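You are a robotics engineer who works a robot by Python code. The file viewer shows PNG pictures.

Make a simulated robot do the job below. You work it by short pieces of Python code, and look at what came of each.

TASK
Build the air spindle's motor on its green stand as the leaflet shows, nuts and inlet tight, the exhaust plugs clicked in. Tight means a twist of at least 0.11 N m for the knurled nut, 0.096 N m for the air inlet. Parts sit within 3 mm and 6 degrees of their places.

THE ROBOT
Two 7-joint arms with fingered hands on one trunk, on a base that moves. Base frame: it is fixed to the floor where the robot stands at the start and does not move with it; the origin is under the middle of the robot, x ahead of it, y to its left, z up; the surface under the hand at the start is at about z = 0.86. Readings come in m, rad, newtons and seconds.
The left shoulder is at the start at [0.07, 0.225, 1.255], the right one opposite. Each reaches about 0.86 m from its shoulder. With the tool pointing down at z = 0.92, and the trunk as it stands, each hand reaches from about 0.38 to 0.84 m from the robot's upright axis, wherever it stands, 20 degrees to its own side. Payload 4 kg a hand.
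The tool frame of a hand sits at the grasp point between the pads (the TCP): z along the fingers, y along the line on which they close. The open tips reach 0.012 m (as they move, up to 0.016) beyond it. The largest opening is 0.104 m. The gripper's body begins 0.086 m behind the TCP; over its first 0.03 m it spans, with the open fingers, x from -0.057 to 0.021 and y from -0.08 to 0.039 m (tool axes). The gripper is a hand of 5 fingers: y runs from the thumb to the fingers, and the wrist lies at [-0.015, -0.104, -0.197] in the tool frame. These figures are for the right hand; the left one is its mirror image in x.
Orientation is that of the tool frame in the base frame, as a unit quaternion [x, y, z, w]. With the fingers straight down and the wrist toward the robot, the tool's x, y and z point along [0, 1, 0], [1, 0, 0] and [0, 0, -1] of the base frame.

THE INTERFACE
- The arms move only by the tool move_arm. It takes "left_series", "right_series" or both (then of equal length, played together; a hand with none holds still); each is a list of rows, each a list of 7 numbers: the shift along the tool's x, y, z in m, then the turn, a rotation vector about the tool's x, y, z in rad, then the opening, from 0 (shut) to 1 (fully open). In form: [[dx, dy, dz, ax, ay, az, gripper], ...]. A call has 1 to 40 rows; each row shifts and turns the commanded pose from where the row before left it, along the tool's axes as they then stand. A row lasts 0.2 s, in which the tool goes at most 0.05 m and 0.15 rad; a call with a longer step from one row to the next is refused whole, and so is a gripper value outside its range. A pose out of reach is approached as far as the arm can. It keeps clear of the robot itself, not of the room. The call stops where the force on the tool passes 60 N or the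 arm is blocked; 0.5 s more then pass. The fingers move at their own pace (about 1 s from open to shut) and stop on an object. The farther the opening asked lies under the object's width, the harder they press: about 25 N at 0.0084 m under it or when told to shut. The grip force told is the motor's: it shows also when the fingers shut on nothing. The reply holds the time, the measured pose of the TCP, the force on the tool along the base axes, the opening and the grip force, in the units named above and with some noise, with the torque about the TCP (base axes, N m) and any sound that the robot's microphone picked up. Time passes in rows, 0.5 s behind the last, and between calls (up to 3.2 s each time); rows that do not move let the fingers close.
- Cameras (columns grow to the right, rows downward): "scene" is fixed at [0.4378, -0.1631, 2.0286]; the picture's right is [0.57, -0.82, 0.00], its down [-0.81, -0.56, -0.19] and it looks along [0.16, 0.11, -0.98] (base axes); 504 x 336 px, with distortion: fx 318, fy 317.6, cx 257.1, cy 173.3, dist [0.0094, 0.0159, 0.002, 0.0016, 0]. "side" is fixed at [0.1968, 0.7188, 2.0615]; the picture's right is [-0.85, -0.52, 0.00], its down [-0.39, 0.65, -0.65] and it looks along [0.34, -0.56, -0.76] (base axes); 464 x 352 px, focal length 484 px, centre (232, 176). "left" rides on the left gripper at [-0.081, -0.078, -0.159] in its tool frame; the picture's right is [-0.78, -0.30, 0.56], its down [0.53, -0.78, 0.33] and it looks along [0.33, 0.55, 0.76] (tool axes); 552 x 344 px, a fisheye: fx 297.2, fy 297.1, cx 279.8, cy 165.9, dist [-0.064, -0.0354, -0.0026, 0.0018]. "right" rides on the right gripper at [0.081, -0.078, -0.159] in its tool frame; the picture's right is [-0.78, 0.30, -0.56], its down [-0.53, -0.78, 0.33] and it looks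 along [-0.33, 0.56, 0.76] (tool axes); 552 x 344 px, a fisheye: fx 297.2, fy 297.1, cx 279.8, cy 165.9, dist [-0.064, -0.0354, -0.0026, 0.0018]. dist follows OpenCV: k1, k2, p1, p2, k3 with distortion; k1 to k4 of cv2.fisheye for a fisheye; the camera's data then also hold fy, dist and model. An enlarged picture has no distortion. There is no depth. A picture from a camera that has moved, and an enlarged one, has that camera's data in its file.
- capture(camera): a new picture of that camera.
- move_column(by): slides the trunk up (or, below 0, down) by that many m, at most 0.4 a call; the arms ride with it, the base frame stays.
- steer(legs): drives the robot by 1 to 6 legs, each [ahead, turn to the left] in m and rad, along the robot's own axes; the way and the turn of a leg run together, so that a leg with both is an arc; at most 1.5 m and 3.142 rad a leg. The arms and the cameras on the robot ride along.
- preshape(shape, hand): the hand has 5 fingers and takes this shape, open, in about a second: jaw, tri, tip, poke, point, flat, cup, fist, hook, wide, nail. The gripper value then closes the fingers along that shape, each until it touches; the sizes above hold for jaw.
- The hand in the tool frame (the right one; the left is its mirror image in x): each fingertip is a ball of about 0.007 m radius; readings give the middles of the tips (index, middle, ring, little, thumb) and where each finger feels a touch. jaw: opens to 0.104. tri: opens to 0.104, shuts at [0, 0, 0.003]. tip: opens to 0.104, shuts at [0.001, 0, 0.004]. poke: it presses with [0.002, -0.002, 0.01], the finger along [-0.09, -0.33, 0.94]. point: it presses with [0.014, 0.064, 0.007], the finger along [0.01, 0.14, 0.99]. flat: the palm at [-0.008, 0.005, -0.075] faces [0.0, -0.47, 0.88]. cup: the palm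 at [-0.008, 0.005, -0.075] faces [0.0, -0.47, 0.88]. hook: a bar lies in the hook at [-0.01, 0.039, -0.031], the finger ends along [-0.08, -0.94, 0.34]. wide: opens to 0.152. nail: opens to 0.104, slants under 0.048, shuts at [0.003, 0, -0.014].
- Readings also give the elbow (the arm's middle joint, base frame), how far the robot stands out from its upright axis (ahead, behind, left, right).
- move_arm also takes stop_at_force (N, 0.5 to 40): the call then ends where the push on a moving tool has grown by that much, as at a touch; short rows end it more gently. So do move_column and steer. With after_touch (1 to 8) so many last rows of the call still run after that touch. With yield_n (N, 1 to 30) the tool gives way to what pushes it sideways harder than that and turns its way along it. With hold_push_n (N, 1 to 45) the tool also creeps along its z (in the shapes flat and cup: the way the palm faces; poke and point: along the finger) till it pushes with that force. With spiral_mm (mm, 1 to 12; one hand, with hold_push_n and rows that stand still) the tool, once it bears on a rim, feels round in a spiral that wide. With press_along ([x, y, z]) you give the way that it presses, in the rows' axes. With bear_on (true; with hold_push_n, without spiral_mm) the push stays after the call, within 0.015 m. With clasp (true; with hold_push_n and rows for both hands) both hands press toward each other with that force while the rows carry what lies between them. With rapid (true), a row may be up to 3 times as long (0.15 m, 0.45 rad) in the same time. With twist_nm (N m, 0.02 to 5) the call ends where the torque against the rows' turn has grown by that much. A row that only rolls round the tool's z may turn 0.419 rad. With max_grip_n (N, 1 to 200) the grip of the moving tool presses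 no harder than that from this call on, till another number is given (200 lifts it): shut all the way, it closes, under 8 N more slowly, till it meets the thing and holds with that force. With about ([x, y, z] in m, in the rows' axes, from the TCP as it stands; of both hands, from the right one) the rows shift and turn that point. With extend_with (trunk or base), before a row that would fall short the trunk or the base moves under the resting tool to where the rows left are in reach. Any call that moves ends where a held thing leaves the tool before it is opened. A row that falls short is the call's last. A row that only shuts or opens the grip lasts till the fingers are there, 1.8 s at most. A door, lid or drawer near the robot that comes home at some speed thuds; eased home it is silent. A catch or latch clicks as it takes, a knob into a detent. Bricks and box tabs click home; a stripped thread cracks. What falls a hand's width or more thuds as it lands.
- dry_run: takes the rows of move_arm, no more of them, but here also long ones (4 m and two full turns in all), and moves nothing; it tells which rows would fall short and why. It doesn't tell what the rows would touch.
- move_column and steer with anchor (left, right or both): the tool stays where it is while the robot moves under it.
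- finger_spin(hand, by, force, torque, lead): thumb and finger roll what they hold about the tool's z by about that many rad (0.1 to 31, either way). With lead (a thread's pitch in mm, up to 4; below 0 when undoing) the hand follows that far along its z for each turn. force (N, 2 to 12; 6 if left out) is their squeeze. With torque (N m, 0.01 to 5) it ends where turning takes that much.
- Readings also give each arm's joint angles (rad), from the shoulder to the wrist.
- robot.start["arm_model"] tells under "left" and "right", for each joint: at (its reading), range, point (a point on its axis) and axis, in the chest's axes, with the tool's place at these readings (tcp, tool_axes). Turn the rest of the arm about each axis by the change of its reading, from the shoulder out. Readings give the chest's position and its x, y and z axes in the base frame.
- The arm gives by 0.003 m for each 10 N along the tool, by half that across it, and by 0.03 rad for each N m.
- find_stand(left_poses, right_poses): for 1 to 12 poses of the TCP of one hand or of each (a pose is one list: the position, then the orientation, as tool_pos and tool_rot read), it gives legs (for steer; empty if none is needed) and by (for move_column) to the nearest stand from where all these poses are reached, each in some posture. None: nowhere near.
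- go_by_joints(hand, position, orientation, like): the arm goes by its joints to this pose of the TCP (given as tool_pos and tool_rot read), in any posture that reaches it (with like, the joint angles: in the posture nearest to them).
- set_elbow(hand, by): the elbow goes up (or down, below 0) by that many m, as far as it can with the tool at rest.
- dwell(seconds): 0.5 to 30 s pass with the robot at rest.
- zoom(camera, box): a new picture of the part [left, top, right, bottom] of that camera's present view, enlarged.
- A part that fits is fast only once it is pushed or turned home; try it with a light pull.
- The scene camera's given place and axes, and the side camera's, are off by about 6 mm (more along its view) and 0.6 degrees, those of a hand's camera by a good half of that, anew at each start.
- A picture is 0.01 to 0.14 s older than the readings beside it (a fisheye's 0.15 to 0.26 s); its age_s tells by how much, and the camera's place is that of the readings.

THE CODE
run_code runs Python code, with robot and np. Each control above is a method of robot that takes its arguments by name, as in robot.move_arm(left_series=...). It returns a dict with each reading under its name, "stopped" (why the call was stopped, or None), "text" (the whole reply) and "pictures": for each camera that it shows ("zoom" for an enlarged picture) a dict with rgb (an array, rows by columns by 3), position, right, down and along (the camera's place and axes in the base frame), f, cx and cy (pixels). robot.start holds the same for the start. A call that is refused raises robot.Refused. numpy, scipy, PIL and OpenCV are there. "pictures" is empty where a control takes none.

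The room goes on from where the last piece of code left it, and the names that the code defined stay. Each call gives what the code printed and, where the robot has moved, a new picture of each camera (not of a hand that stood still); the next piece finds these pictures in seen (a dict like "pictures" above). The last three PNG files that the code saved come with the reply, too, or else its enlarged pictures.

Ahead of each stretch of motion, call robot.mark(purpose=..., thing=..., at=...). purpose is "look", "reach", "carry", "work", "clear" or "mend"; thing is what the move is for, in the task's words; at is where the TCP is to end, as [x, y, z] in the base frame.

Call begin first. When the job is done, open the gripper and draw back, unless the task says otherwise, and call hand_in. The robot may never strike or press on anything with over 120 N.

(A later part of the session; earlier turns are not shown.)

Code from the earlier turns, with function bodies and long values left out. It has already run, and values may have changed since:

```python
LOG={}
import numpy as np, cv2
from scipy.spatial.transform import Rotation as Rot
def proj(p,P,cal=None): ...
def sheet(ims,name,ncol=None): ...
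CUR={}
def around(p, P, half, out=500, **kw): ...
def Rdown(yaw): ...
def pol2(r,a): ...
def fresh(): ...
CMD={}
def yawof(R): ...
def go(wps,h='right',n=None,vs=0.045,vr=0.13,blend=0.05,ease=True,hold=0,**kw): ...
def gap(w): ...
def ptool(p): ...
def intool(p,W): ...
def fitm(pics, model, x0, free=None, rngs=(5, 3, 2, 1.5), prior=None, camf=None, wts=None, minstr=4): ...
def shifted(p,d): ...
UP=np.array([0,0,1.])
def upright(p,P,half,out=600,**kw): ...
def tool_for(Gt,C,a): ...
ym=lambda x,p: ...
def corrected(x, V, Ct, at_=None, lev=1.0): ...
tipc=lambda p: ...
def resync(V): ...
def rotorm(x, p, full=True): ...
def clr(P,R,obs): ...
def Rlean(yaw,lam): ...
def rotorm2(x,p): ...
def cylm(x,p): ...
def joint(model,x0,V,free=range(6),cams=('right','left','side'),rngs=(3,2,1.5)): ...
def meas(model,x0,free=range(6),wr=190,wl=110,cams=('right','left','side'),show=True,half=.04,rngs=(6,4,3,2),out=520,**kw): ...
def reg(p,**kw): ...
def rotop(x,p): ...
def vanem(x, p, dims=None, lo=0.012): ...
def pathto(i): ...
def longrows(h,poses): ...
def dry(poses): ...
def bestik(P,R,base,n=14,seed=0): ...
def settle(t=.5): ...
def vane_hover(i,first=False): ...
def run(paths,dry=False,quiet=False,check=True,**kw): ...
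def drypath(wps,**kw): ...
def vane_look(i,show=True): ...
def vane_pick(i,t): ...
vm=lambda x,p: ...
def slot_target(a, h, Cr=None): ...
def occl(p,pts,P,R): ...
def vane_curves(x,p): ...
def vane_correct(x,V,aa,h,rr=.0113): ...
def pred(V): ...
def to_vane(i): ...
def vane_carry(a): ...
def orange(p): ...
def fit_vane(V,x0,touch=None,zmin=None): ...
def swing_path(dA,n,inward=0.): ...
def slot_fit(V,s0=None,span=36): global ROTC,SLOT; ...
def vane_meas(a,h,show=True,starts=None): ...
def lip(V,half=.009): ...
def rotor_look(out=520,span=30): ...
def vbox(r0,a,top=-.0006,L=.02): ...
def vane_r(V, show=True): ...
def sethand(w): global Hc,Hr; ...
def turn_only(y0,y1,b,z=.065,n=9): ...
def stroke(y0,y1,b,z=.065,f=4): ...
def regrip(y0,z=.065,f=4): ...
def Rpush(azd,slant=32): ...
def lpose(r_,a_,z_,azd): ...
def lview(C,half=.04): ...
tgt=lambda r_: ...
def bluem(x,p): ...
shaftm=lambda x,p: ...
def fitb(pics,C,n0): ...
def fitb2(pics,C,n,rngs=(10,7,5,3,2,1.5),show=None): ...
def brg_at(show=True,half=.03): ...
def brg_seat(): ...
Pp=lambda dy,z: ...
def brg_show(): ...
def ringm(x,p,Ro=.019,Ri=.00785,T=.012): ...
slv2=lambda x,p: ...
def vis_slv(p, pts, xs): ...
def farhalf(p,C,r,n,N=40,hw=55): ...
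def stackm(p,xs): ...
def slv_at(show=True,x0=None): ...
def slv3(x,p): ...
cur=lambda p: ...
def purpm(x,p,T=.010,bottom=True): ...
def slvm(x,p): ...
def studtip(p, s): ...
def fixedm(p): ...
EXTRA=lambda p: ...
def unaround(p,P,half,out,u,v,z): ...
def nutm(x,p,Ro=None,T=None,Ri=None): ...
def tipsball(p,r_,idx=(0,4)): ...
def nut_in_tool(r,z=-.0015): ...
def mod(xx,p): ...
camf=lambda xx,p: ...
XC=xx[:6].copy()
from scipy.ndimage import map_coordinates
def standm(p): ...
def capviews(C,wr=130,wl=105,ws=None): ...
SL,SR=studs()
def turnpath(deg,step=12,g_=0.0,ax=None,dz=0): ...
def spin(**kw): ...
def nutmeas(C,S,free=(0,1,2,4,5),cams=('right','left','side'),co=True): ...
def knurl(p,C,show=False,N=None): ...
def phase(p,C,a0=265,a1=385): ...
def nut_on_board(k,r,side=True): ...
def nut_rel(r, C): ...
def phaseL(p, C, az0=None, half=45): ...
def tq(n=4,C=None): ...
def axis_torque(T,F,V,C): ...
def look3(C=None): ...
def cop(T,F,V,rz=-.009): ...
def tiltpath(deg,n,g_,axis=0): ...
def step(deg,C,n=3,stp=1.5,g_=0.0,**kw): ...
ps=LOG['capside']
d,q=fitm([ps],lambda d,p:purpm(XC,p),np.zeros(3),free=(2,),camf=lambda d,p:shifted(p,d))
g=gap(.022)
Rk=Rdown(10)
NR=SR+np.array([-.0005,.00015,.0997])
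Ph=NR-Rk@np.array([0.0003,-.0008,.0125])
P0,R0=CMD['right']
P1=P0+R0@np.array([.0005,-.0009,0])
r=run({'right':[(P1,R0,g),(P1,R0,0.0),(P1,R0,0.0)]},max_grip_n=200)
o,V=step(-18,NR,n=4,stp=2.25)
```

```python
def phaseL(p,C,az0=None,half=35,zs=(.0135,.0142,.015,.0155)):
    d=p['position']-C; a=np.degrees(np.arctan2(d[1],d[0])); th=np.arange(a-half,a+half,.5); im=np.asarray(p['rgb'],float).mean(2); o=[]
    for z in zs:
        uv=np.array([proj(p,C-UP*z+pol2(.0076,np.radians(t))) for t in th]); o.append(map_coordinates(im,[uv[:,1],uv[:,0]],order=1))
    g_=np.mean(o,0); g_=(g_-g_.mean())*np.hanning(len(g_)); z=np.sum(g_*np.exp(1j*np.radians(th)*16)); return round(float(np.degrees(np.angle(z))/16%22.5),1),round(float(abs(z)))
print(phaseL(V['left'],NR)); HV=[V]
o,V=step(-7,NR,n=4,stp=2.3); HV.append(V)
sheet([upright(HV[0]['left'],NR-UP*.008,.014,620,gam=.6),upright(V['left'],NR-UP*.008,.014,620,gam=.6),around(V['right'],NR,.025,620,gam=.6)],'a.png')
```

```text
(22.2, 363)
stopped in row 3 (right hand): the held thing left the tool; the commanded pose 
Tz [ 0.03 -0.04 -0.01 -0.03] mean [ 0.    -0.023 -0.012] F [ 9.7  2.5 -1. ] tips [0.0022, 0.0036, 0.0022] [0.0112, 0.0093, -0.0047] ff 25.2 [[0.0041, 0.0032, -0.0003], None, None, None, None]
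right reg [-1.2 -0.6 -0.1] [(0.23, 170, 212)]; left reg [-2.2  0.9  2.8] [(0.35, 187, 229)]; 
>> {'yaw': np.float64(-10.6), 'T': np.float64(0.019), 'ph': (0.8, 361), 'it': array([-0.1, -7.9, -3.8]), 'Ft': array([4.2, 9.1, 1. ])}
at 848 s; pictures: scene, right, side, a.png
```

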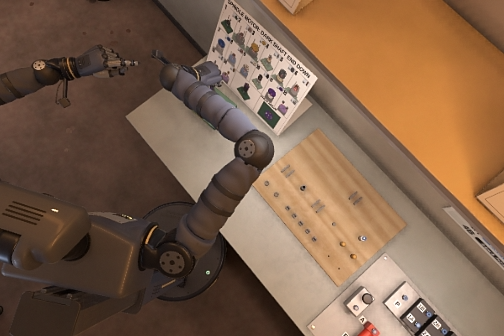

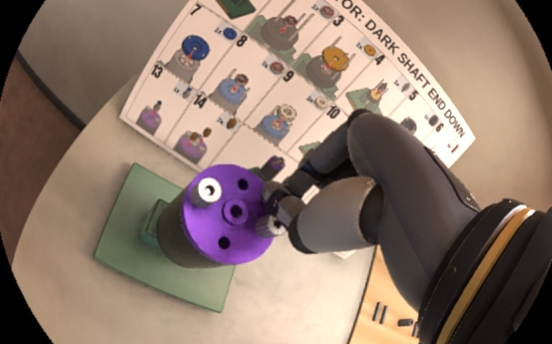

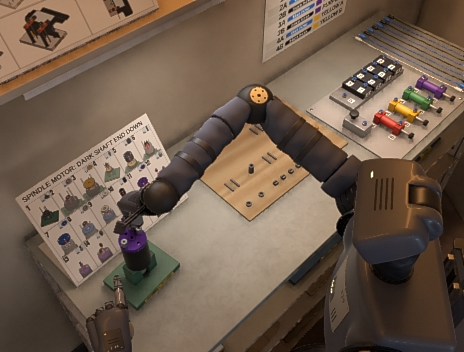

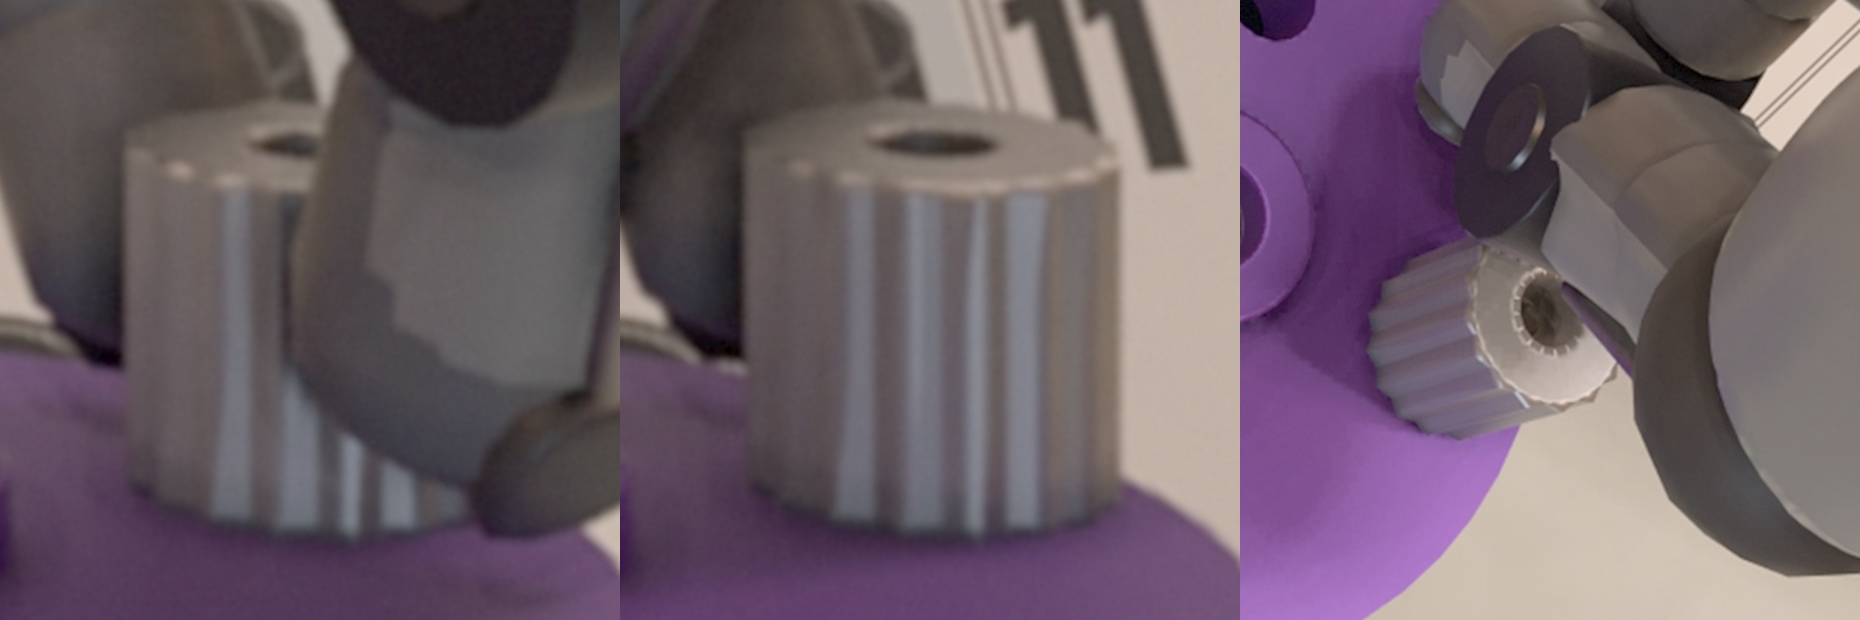

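```python
robot.mark(purpose='mend',thing='knurled nut',at=list(np.round(NR+UP*.018,4)))
fresh(); P0,R0=ptool(CUR['right']); CMD['right']=(P0,R0)
for k in range(1,7):
    P=CMD['right'][0]+UP*.0015
    r=run({'right':[(P,R0,0.0)]*3},check=False,quiet=True)
    V=capviews(NR); it=intool(V['right'],NR); F=np.array(r['right_mean force']); print('>>',k,np.round(it*1e3,1),np.round(R0.T@F,2),'ratio %.2f'%(-F[2]/np.linalg.norm(F[:2])),r.get('right_touch'),r['right_finger_force'],r['stopped'])
    if it[2]>0.001 or r['stopped']: break
sheet([around(V['right'],NR,.025,620,gam=.6),upright(V['left'],NR,.025,620,gam=.6),around(V['side'],NR,.025,620,gam=.6)],'a.png')
```

```text
right reg [-0.8 -0.4  1.1] [(0.21, 166, 210)]; left reg [-2.2  1.   2.7] [(0.32, 191, 222)]; 
>> 1 [-0.2 -7.9 -3.2] [4.41 8.83 2.37] ratio 0.24 [[0.0032, 0.0033, 0.0003], None, None, None, None] 24.7 None
right reg [-2.1 -0.8 -1.4] [(0.27, 173, 212)]; left reg [-1.9  0.9  2.7] [(0.37, 192, 226)]; 
>> 2 [-0.  -7.8 -2.4] [ 4.69 10.06  2.67] ratio 0.24 [[0.0025, 0.004, -0.0003], None, None, None, None] 25.2 None
right reg [-1.5  0.2  0.4] [(0.24, 171, 215)]; left reg [-2.3  1.1  2.8] [(0.32, 190, 219)]; 
>> 3 [ 0.1 -7.9 -1.2] [3.56 9.72 2.6 ] ratio 0.25 [[0.0041, 0.0046, 0.0002], None, None, None, None] 25.2 None
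right reg [-2.   0.  -0.5] [(0.25, 181, 219)]; left reg [-2.2  0.9  2.8] [(0.37, 187, 227)]; 
>> 4 [ 0.6 -7.8 -0.2] [4.2  9.17 3.66] ratio 0.36 [[0.0041, 0.0036, 0.0009], None, None, None, None] 25.5 None
right reg [-0.9 -0.6 -0.5] [(0.22, 177, 217)]; left reg [-2.3  1.2  2.8] [(0.34, 189, 235)]; 
>> 5 [ 0.6 -8.   1.3] [3.17 8.83 3.77] ratio 0.40 [[0.004, 0.0032, 0.0005], None, None, None, None] 25.2 None
at 852 s; pictures: scene, right, side, a.png
```

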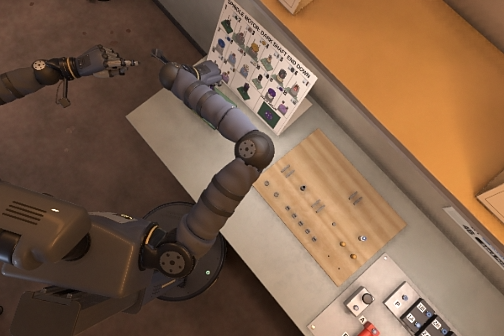

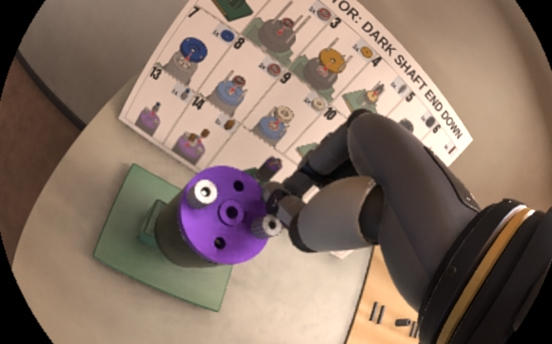

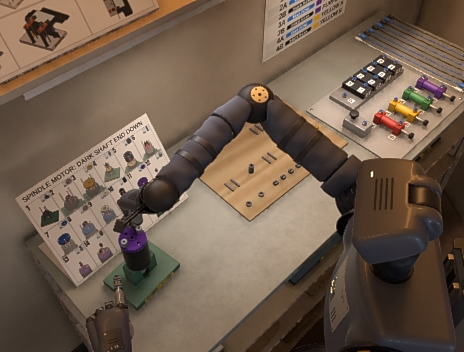

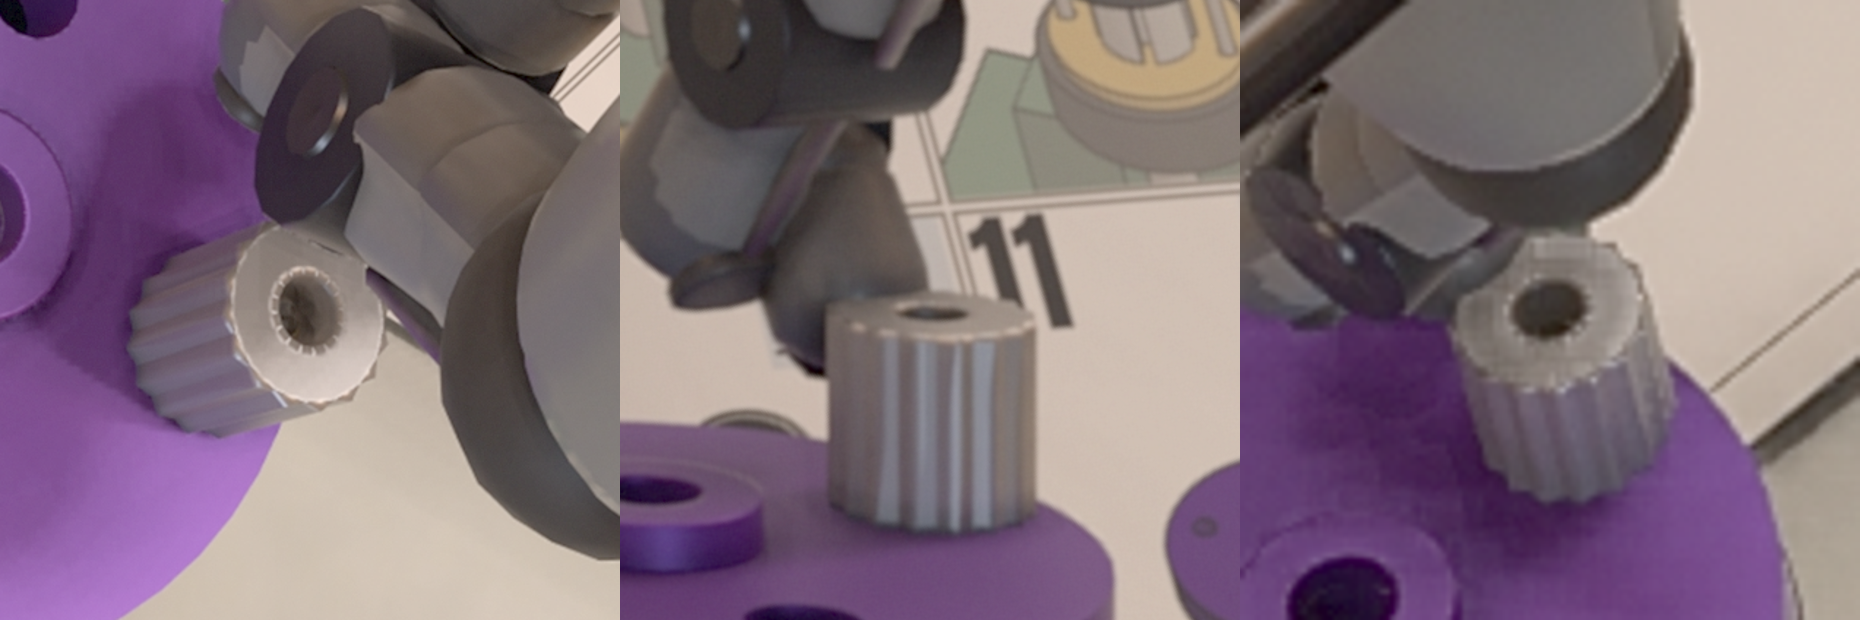

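```python
P0,R0=CMD['right']; g=gap(.023)
r=run({'right':[(P0+UP*.005,R0,0.0),(P0+UP*.011,R0,0.0),(P0+UP*.013,R0,g)]},check=False,quiet=True)
if r['stopped']:
    print(r['stopped']); P0,R0=CMD['right']; r=run({'right':[(P0+UP*.005,R0,0.0),(P0+UP*.009,R0,g)]},check=False,quiet=True)
r=run({'right':[(CMD['right'][0],CMD['right'][1],g)]},quiet=True)
V=capviews(NR); CMD['right']=ptool(V['right']); Rk=Rdown(10); print(intool(V['right'],NR)*1e3)
Ph=NR-Rk@np.array([0.0005,-.0008,.0135])
r=go([(Ph,Rk,g)],hold=2)
it,V=nut_rel(r,NR); print(phaseL(V['left'],NR))
```

```text
right reg [-0.8  0.6  0.3] [(0.29, 192, 249)]; left reg [-1.7  0.3  0.5] [(0.3, 192, 228)]; 
[ 1.098  -2.3022 18.1888]
right P [0.7465 0.2581 1.0796] yaw 10.0 err [-0.1 -0.   1.5] [ 0.19 -0.31 -0.02] F [-0.6, 0.0, -0.5] T [0.03, 0.02, 0.05] gap 0.0221 ff 0.1 cz 1.1909 right_mean force: [-0.02, -0.34, 0.02] right joints allow a turn about the tool's z of: [2.094, -2.618]
right reg [-1.9 -0.8 -0.2] [(0.23, 186, 234)]; left reg [-1.8 -0.6  1. ] [(0.34, 188, 224)]; 
[(0.42, 68, 87)] off [-0.04  0.1   0.  ] in tool [ 1.21 -1.25 13.31] phase (np.float64(9.9), np.float64(0.61)) yaw 10.2
(0.6, 358)
at 855 s; pictures: scene, right, side, a.png
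```

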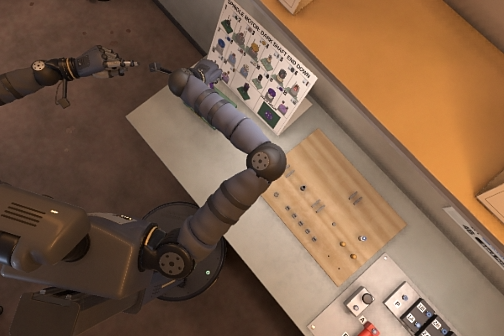

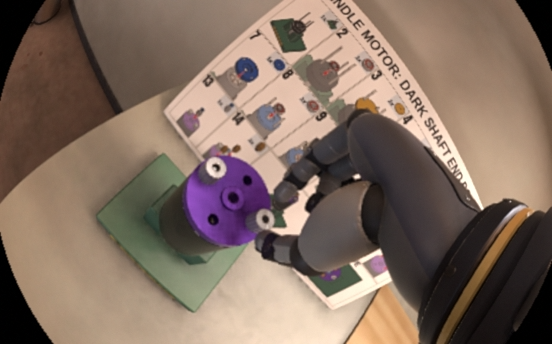

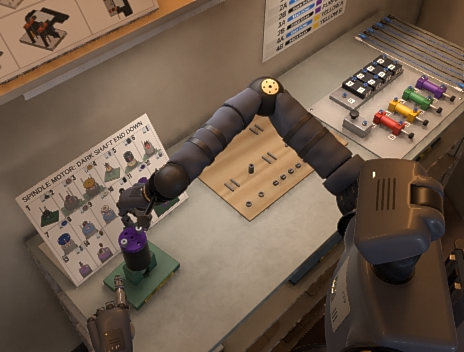

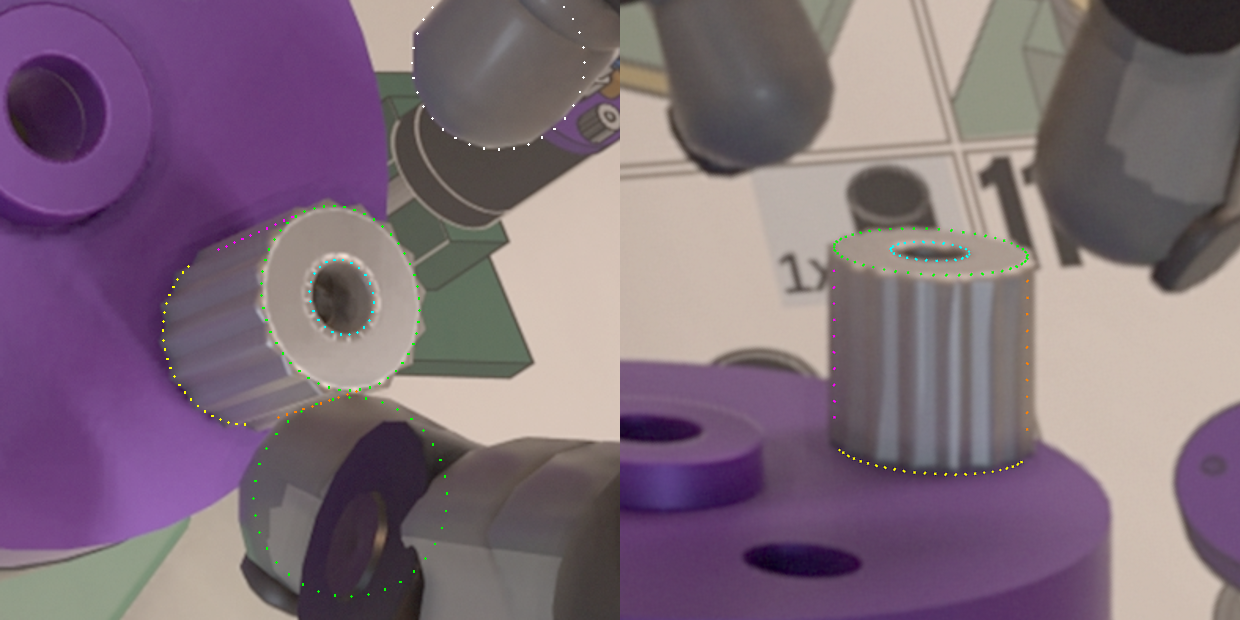

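```python
robot.mark(purpose='work',thing='knurled nut',at=list(np.round(NR-UP*.004,4)))
P0,R0=CMD['right']; d=it-np.array([.0009,-.0008,-.003]); P1=P0+R0@d; g=gap(.021)
pth=[(P0+R0@(d*[1,1,t]),R0,g) for t in(.25,.55,.8,1)]+[(P1-UP*z,R0,g) for z in(.0007,.0014,.0021,.0028)]
r=run({'right':pth},stop_at_force=2.5,check=False)
V=capviews(NR); it=intool(V['right'],NR); print(it*1e3)
P0,R0=CMD['right']; P1=P0+R0@np.array([it[0]-.0009,it[1]+.0008,0])*.7+UP*.0006
r=run({'right':[(P1,R0,g),(P1,R0,0.0),(P1,R0,0.0)]},max_grip_n=200)
r=run({'right':[(P1,R0,0.0)]*8},hold_push_n=30,bear_on=True)
T1,F1=tq(2); it,V=look3(); print('cop',cop(T1,F1,V,rz=-.012),'axis',axis_torque(T1,F1,V,NR))
```

```text
right P [0.7473 0.2592 1.0616] yaw 10.0 err [0. 0. 0.] [ 0.19 -0.31 -0.02] F [-0.5, -1.2, 0.4] T [-0.04, -0.04, 0.0] gap 0.0198 ff 0.0 cz 1.1909 right joints allow a turn about the tool's z of: [2.094, -2.793] stopped in row 8 (right hand): the force on the tool changed by as much as was asked; the commanded pose now lies on the row's line, as far along as the tool got
right reg [-0.6  1.1 -0.5] [(0.25, 177, 215)]; left reg [-2.2  0.3  0.7] [(0.36, 167, 206)]; 
[ 0.0434 -0.628  -4.214 ]
right P [0.7468 0.2563 1.0619] yaw 9.8 err [-0.7 -2.3 -0.3] [ 0.03 -0.32 -0.18] F [-0.5, -2.7, -0.4] T [0.02, -0.02, -0.01] gap 0.0073 ff 24.9 cz 1.1909 right_mean force: [-0.16, -2.5, -0.06] right_touch: [[0.001, 0.0068, 0.004], -, -, -, [-0.0013, -0.0074, 0.002]] right joints allow a turn about the tool's z of: [2.094, -2.793]
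right P [0.7541 0.2446 1.0522] yaw 9.3 err [0. 0. 0.] [0. 0. 0.] F [1.8, -8.1, 0.7] T [0.04, -0.03, 0.07] gap 0.0062 ff 24.8 cz 1.1908 right_mean force: [6.18, -11.32, 5.49] right_touch: [[0.0081, -0.0062, -0.0056], -, -, -, -] right joints allow a turn about the tool's z of: [2.269, -2.793] stopped in row 4 (right hand): the held thing left the tool; the commanded pose is now the measured one
Tz [0.08 0.05] mean [0.06  0.02  0.065] F [  0.5 -10.    1. ] tips [0.0054, -0.0138, -0.0065] [-0.0012, 0.0155, -0.0084] ff 25.2 [[0.0079, -0.0072, -0.0049], None, None, None, None]
right reg [-1.2 -0.3  0.4] [(0.23, 184, 225)]; left reg [-0.6 -0.8  2.2] [(0.37, 181, 229)]; 
[ 15.3028  -5.8903 -14.3424] (0.3, 386) yaw 9.3
cop (array([192.1257,   3.5662]), array([-10.0067,  -1.1197,  -0.8759])) axis -0.012771093343208015
at 863 s; pictures: scene, right, left, side, a.png
```

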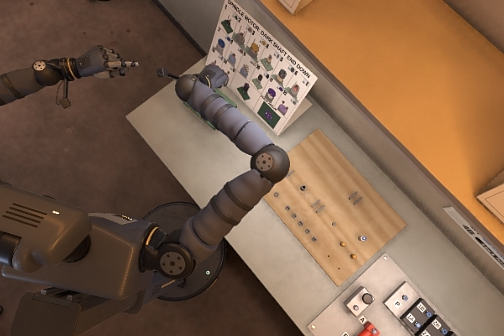

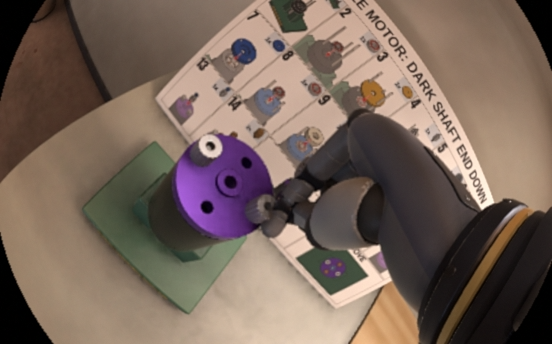

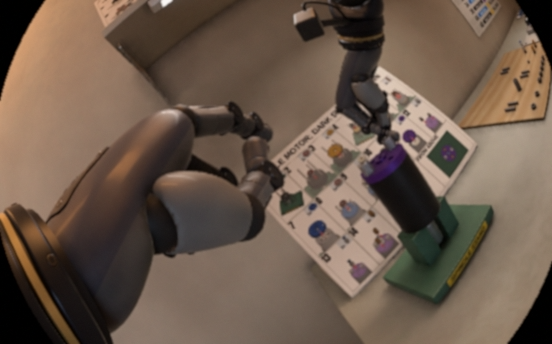

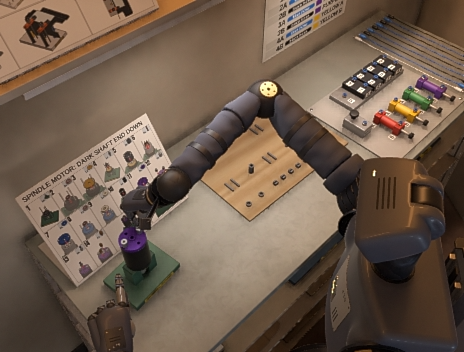

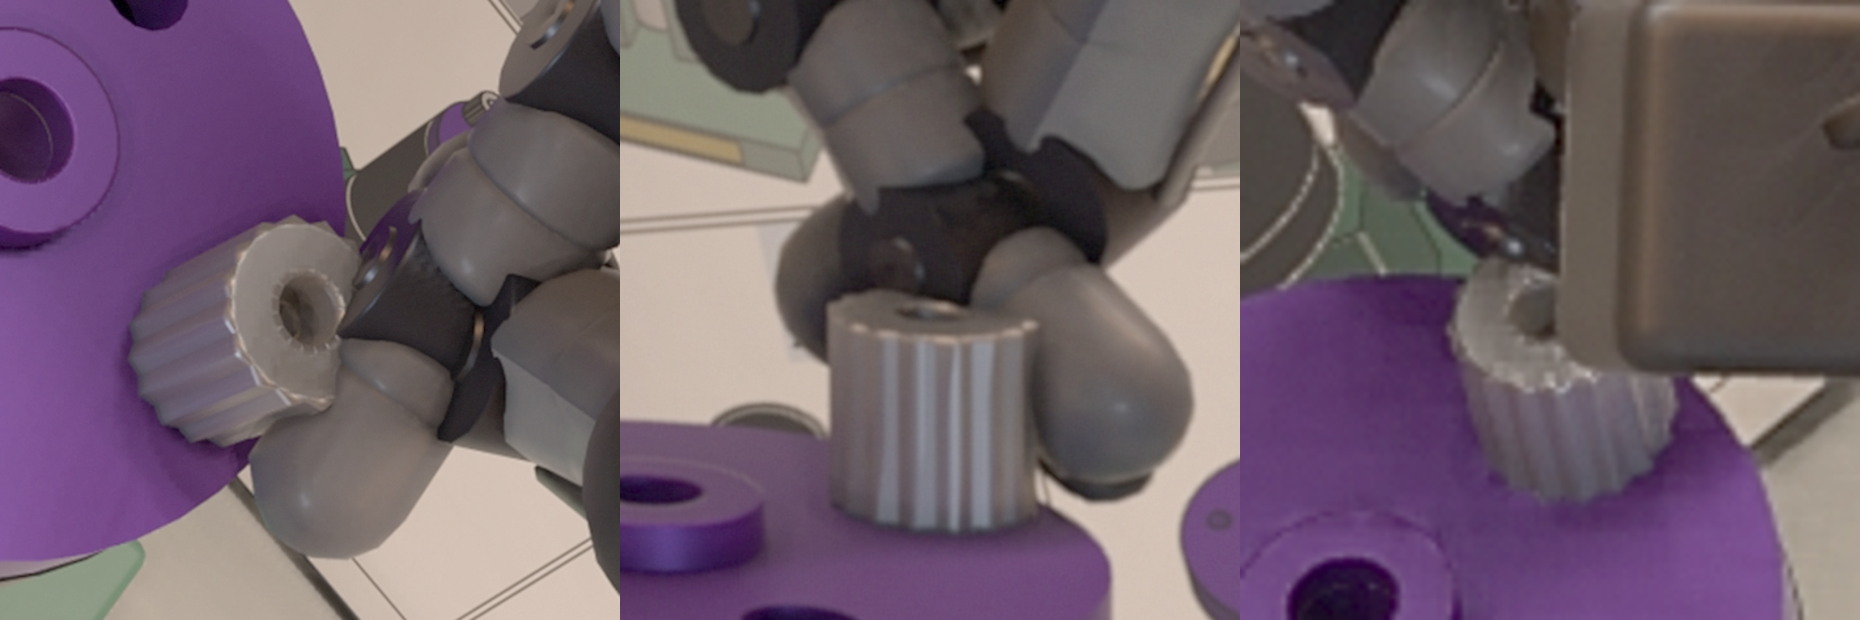

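```python
robot.mark(purpose='mend',thing='knurled nut',at=list(np.round(NR+UP*.02,4)))
fresh(); P0,R0=ptool(CUR['right']); CMD['right']=(P0,R0)
for k in range(1,5):
    P=CMD['right'][0]+UP*.0025
    r=run({'right':[(P,R0,0.0)]*3},check=False,quiet=True)
    V=capviews(NR); it=intool(V['right'],NR); F=np.array(r['right_mean force']); print('>>',k,np.round(it*1e3,1),np.round(R0.T@F,2),'ratio %.2f'%(-F[2]/np.linalg.norm(F[:2])),r.get('right_touch'),r['right_fingertips'][0],r['stopped'])
    if it[2]>-0.008 or r['stopped']: break
sheet([around(V['right'],NR,.025,620,gam=.6),upright(V['left'],NR,.025,620,gam=.6),around(V['side'],NR,.025,620,gam=.6)],'a.png')
```

```text
right reg [-1.3 -0.3  0.5] [(0.26, 183, 224)]; left reg [-0.7 -0.6  2.2] [(0.37, 181, 225)]; 
>> 1 [ 15.3  -5.6 -14. ] [-9.25 -1.25  2.65] ratio 0.28 [[0.0081, -0.0064, -0.0057], None, None, None, None] [0.0054, -0.0138, -0.0065] None
right reg [-0.6  0.6 -0.6] [(0.27, 184, 226)]; left reg [-0.8 -0.7  2.2] [(0.37, 186, 229)]; 
>> 2 [ 15.2  -5.4 -12.3] [-10.07  -1.26   4.54] ratio 0.44 [[0.0084, -0.006, -0.0039], None, None, None, None] [0.0048, -0.0126, -0.0061] None
right reg [-1.7  0.3 -0.2] [(0.24, 188, 227)]; left reg [-0.7 -0.7  2.2] [(0.36, 184, 234)]; 
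>> 3 [15.3 -5.6 -9.7] [-8.14 -2.03  4.91] ratio 0.58 [[0.0076, -0.0071, -0.002], None, None, None, None] [0.0048, -0.0126, -0.0061] None
right reg [-1.3 -0.2 -0.6] [(0.26, 197, 230)]; left reg [-1.7 -0.   1.2] [(0.33, 189, 232)]; 
>> 4 [15.2 -5.8 -8.1] [-9.35 -1.92  4.73] ratio 0.49 [[0.0086, -0.0076, -0.0017], None, None, None, None] [0.0048, -0.0126, -0.0061] None
at 872 s; pictures: scene, right, side, a.png
```

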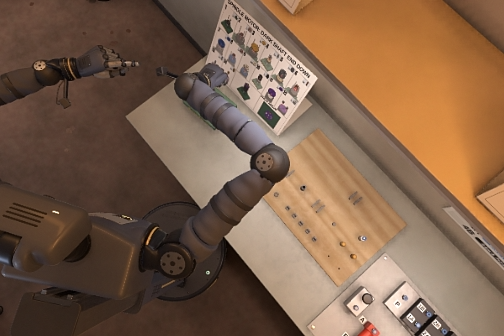

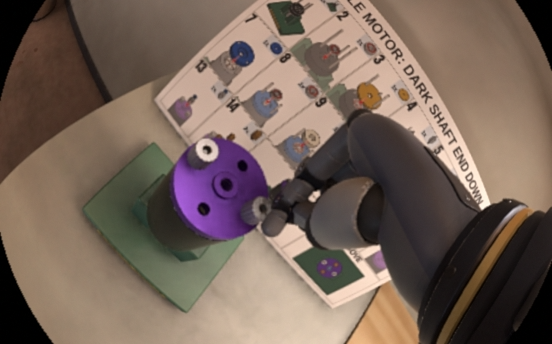

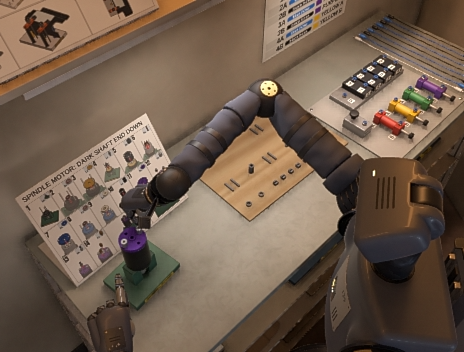

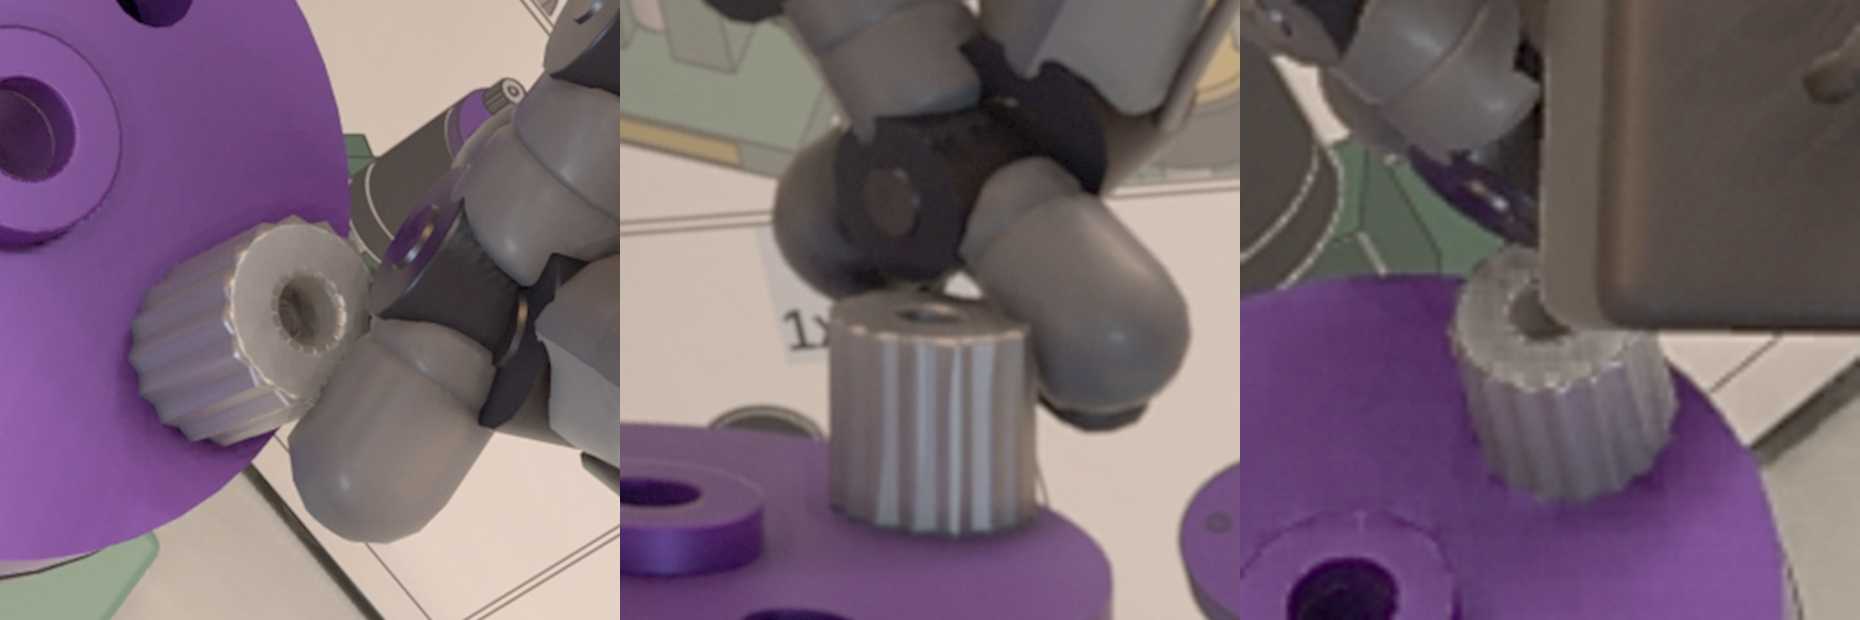

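```python
P0,R0=CMD['right']; xa_=R0[:,0]
r=run({'right':[(P0-xa_*.004,R0,0.0),(P0-xa_*.007+UP*.003,R0,0.0),(P0-xa_*.007+UP*.014,R0,0.0),(P0-xa_*.007+UP*.026,R0,0.0)]},check=False,quiet=True)
if r['stopped']:
    print(r['stopped']); P0,R0=CMD['right']; r=run({'right':[(P0-xa_*.002+UP*.01,R0,0.0),(P0-xa_*.002+UP*.024,R0,0.0)]},check=False,quiet=True); print(r['stopped'])
r=run({'right':[(CMD['right'][0],CMD['right'][1],gap(.03))]},quiet=True); print(r['right_fingertips'])
V=capviews(NR); CMD['right']=ptool(V['right']); print(intool(V['right'],NR)*1e3)
def Rtilt(yaw,deg): R=Rdown(yaw); return Rot.from_rotvec(R[:,0]*np.radians(deg)).as_matrix()@R
g=.05; Rk=Rtilt(55,-3.5); Ph=NR+UP*.004-Rk@np.array([0.0008,-.0008,.0105])
r=go([(Ph+UP*.006,Rk,.15),(Ph,Rk,g)],hold=3); print(r['right_fingertips'])
def look3(C=None,r=None):
    C=NR if C is None else C
    V=capviews(C); it=intool(V['right'],C); print(it*1e3,phaseL(V['left'],C),'yaw %.1f'%yawof(ptool(V['right'])[1]))
    sheet([around(V['right'],C,.022,620,gam=.6),upright(V['left'],C,.022,620,gam=.6),around(V['side'],C,.022,620,gam=.6)],'a.png'); return it,V
it,V=look3()
```

```text
[[0.0006, 0.0226, 0.0037], [-0.0089, -0.0039, -0.0467], [-0.0247, -0.007, -0.0544], [-0.0363, -0.0084, -0.0618], [-0.0001, -0.0239, 0.0028]]
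right reg [-0.4 -0.1 -0. ] [(0.28, 193, 245)]; left reg [-0.9 -0.6  0.4] [(0.32, 190, 225)]; 
[17.2817 -4.9195 21.687 ]
right P [0.7482 0.2587 1.0816] yaw 54.8 err [1.7 0.6 2.4] [ 0.06  0.25 -0.16] F [0.5, -0.6, -0.2] T [0.0, -0.01, -0.01] gap 0.0037 ff 0.1 cz 1.1915 right_mean force: [0.26, 0.06, -0.16] right joints allow a turn about the tool's z of: [2.967, -2.094]
[[0.0007, 0.0073, 0.0037], [-0.0083, -0.0042, -0.0483], [-0.0253, -0.0074, -0.0563], [-0.0359, -0.0078, -0.0628], [-0.0002, -0.008, 0.0016]]
right reg [-2.1  1.4  0.5] [(0.25, 157, 212)]; left reg [-0.9 -0.6  0.6] [(0.31, 192, 234)]; 
[ 1.6495 -1.8822 14.8932] (0.1, 349) yaw 54.8
at 879 s; pictures: scene, right, side, a.png
```

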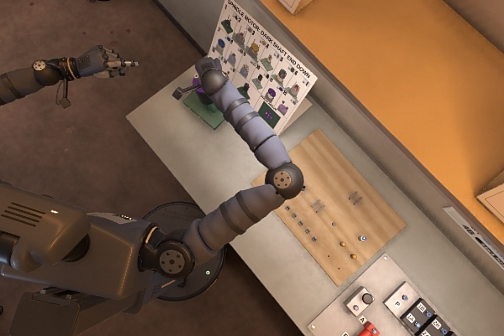

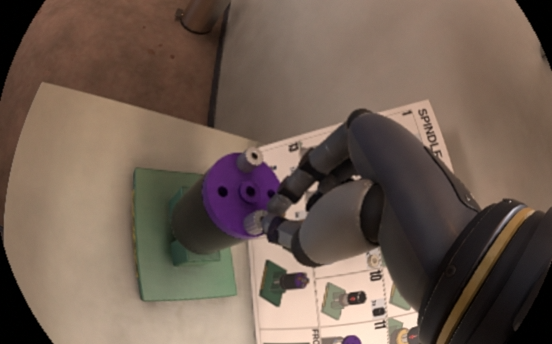

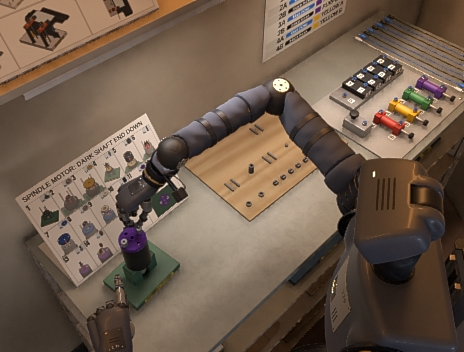

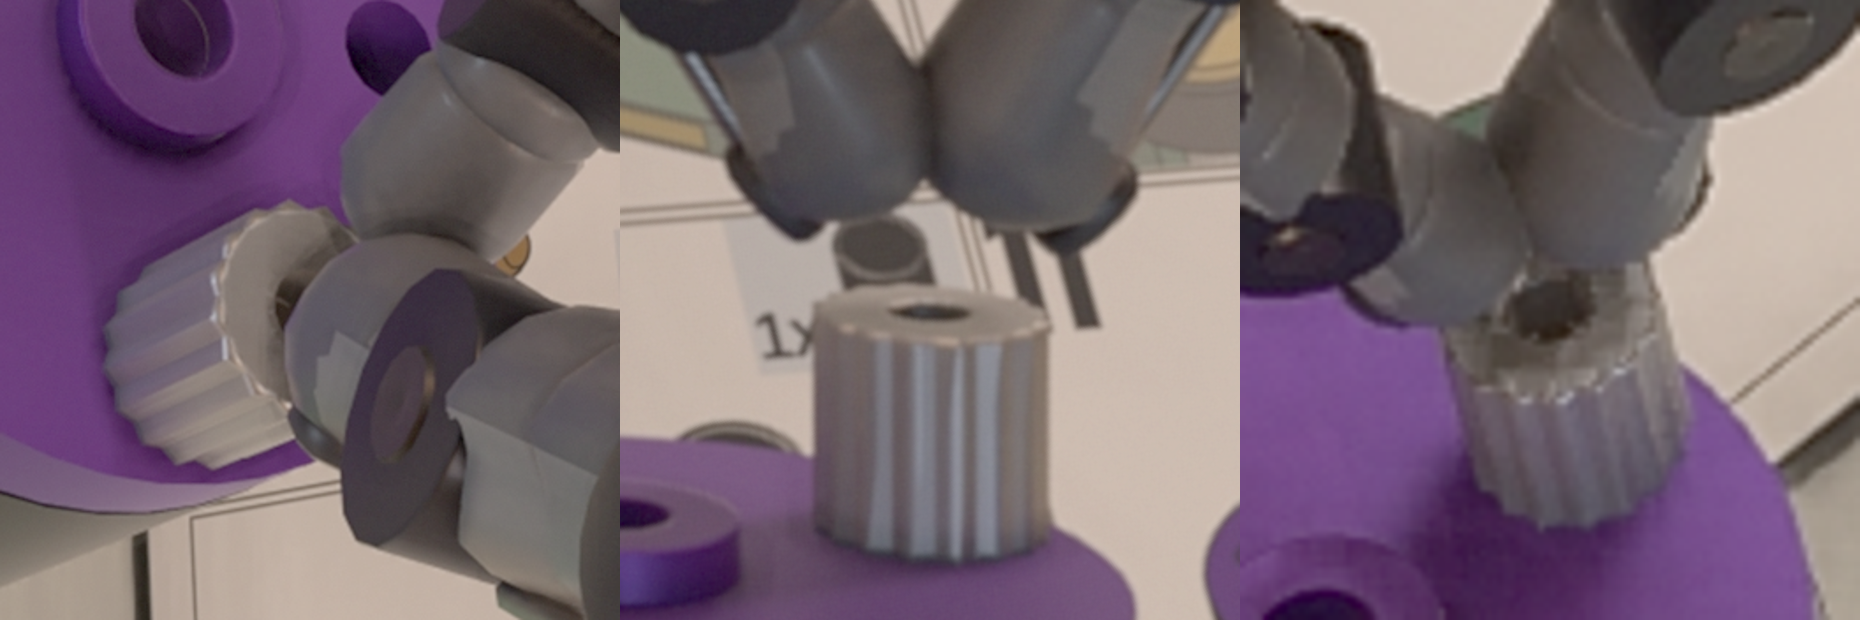

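```python
P0,R0=CMD['right']; g=.077; P1=P0+R0@np.array([.0006,0,0])-UP*.0015
r=run({'right':[(P1,R0,g)]*4}); print(r['right_fingertips'])
it,V=look3()
```

```text
right P [0.7476 0.2584 1.0794] yaw 54.8 err [ 1.6 -0.1  1.7] [ 0.06  0.25 -0.16] F [-0.5, 0.5, -0.3] T [0.02, -0.03, 0.0] gap 0.0088 ff 0.1 cz 1.1915 right_mean force: [-0.07, 0.14, -0.23] right joints allow a turn about the tool's z of: [3.142, -2.094]
[[0.0014, 0.0104, 0.0038], [-0.0089, -0.0035, -0.0478], [-0.0253, -0.0074, -0.0563], [-0.0361, -0.0085, -0.0617], [-0.0008, -0.0123, 0.0034]]
right reg [-1.1  0.2  0.1] [(0.29, 160, 206)]; left reg [-0.9 -0.6  0.6] [(0.36, 190, 232)]; 
[ 0.5023 -1.3924 13.5253] (0.1, 347) yaw 54.7
at 880 s; pictures: scene, right, side, a.png
```

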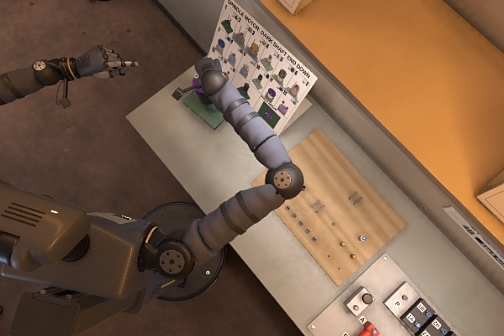

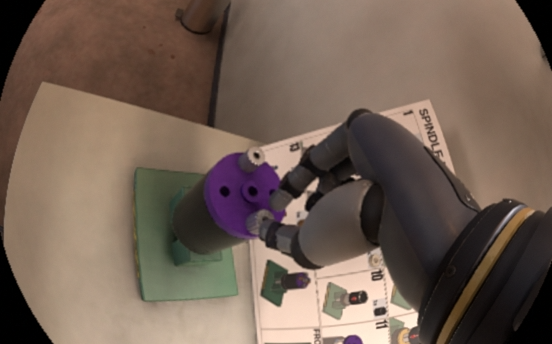

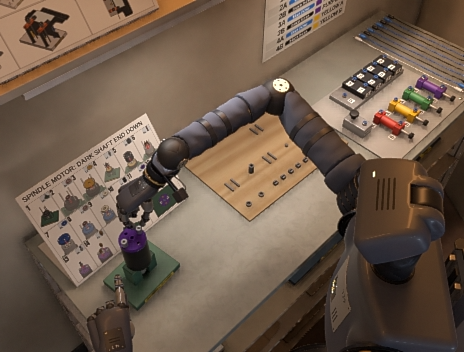

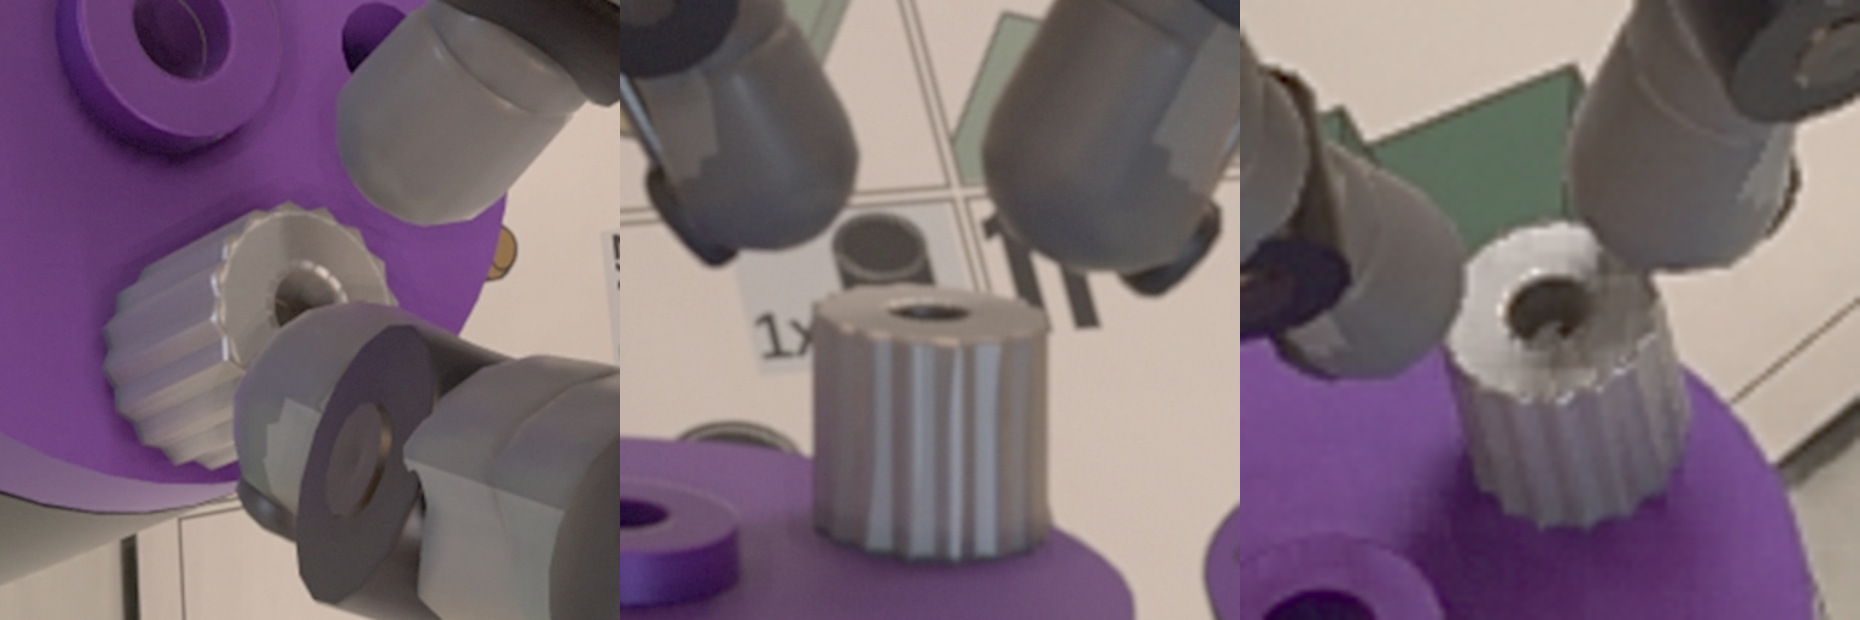

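```python
P0,R0=CMD['right']; g=.047
r=run({'right':[(P0,R0,g)]*3}); print(r['right_fingertips'])
it,V=look3()
```

```text
right P [0.7476 0.2584 1.0794] yaw 54.8 err [ 1.6 -0.1  1.7] [ 0.06  0.25 -0.16] F [-0.3, 0.0, -0.3] T [0.01, 0.01, 0.0] gap 0.0025 ff 0.1 cz 1.1915 right_mean force: [0.04, -0.09, 0.36] right joints allow a turn about the tool's z of: [3.142, -2.094]
[[0.0005, 0.009, 0.0043], [-0.0093, -0.0038, -0.049], [-0.0254, -0.0071, -0.057], [-0.0354, -0.0075, -0.0625], [-0.0007, -0.0098, 0.0035]]
right reg [-1.2  0.2  0.1] [(0.3, 163, 216)]; left reg [-0.8 -0.7  0.5] [(0.31, 195, 236)]; 
[ 0.4817 -1.3482 13.6609] (0.0, 371) yaw 54.7
at 881 s; pictures: scene, right, side, a.png
```

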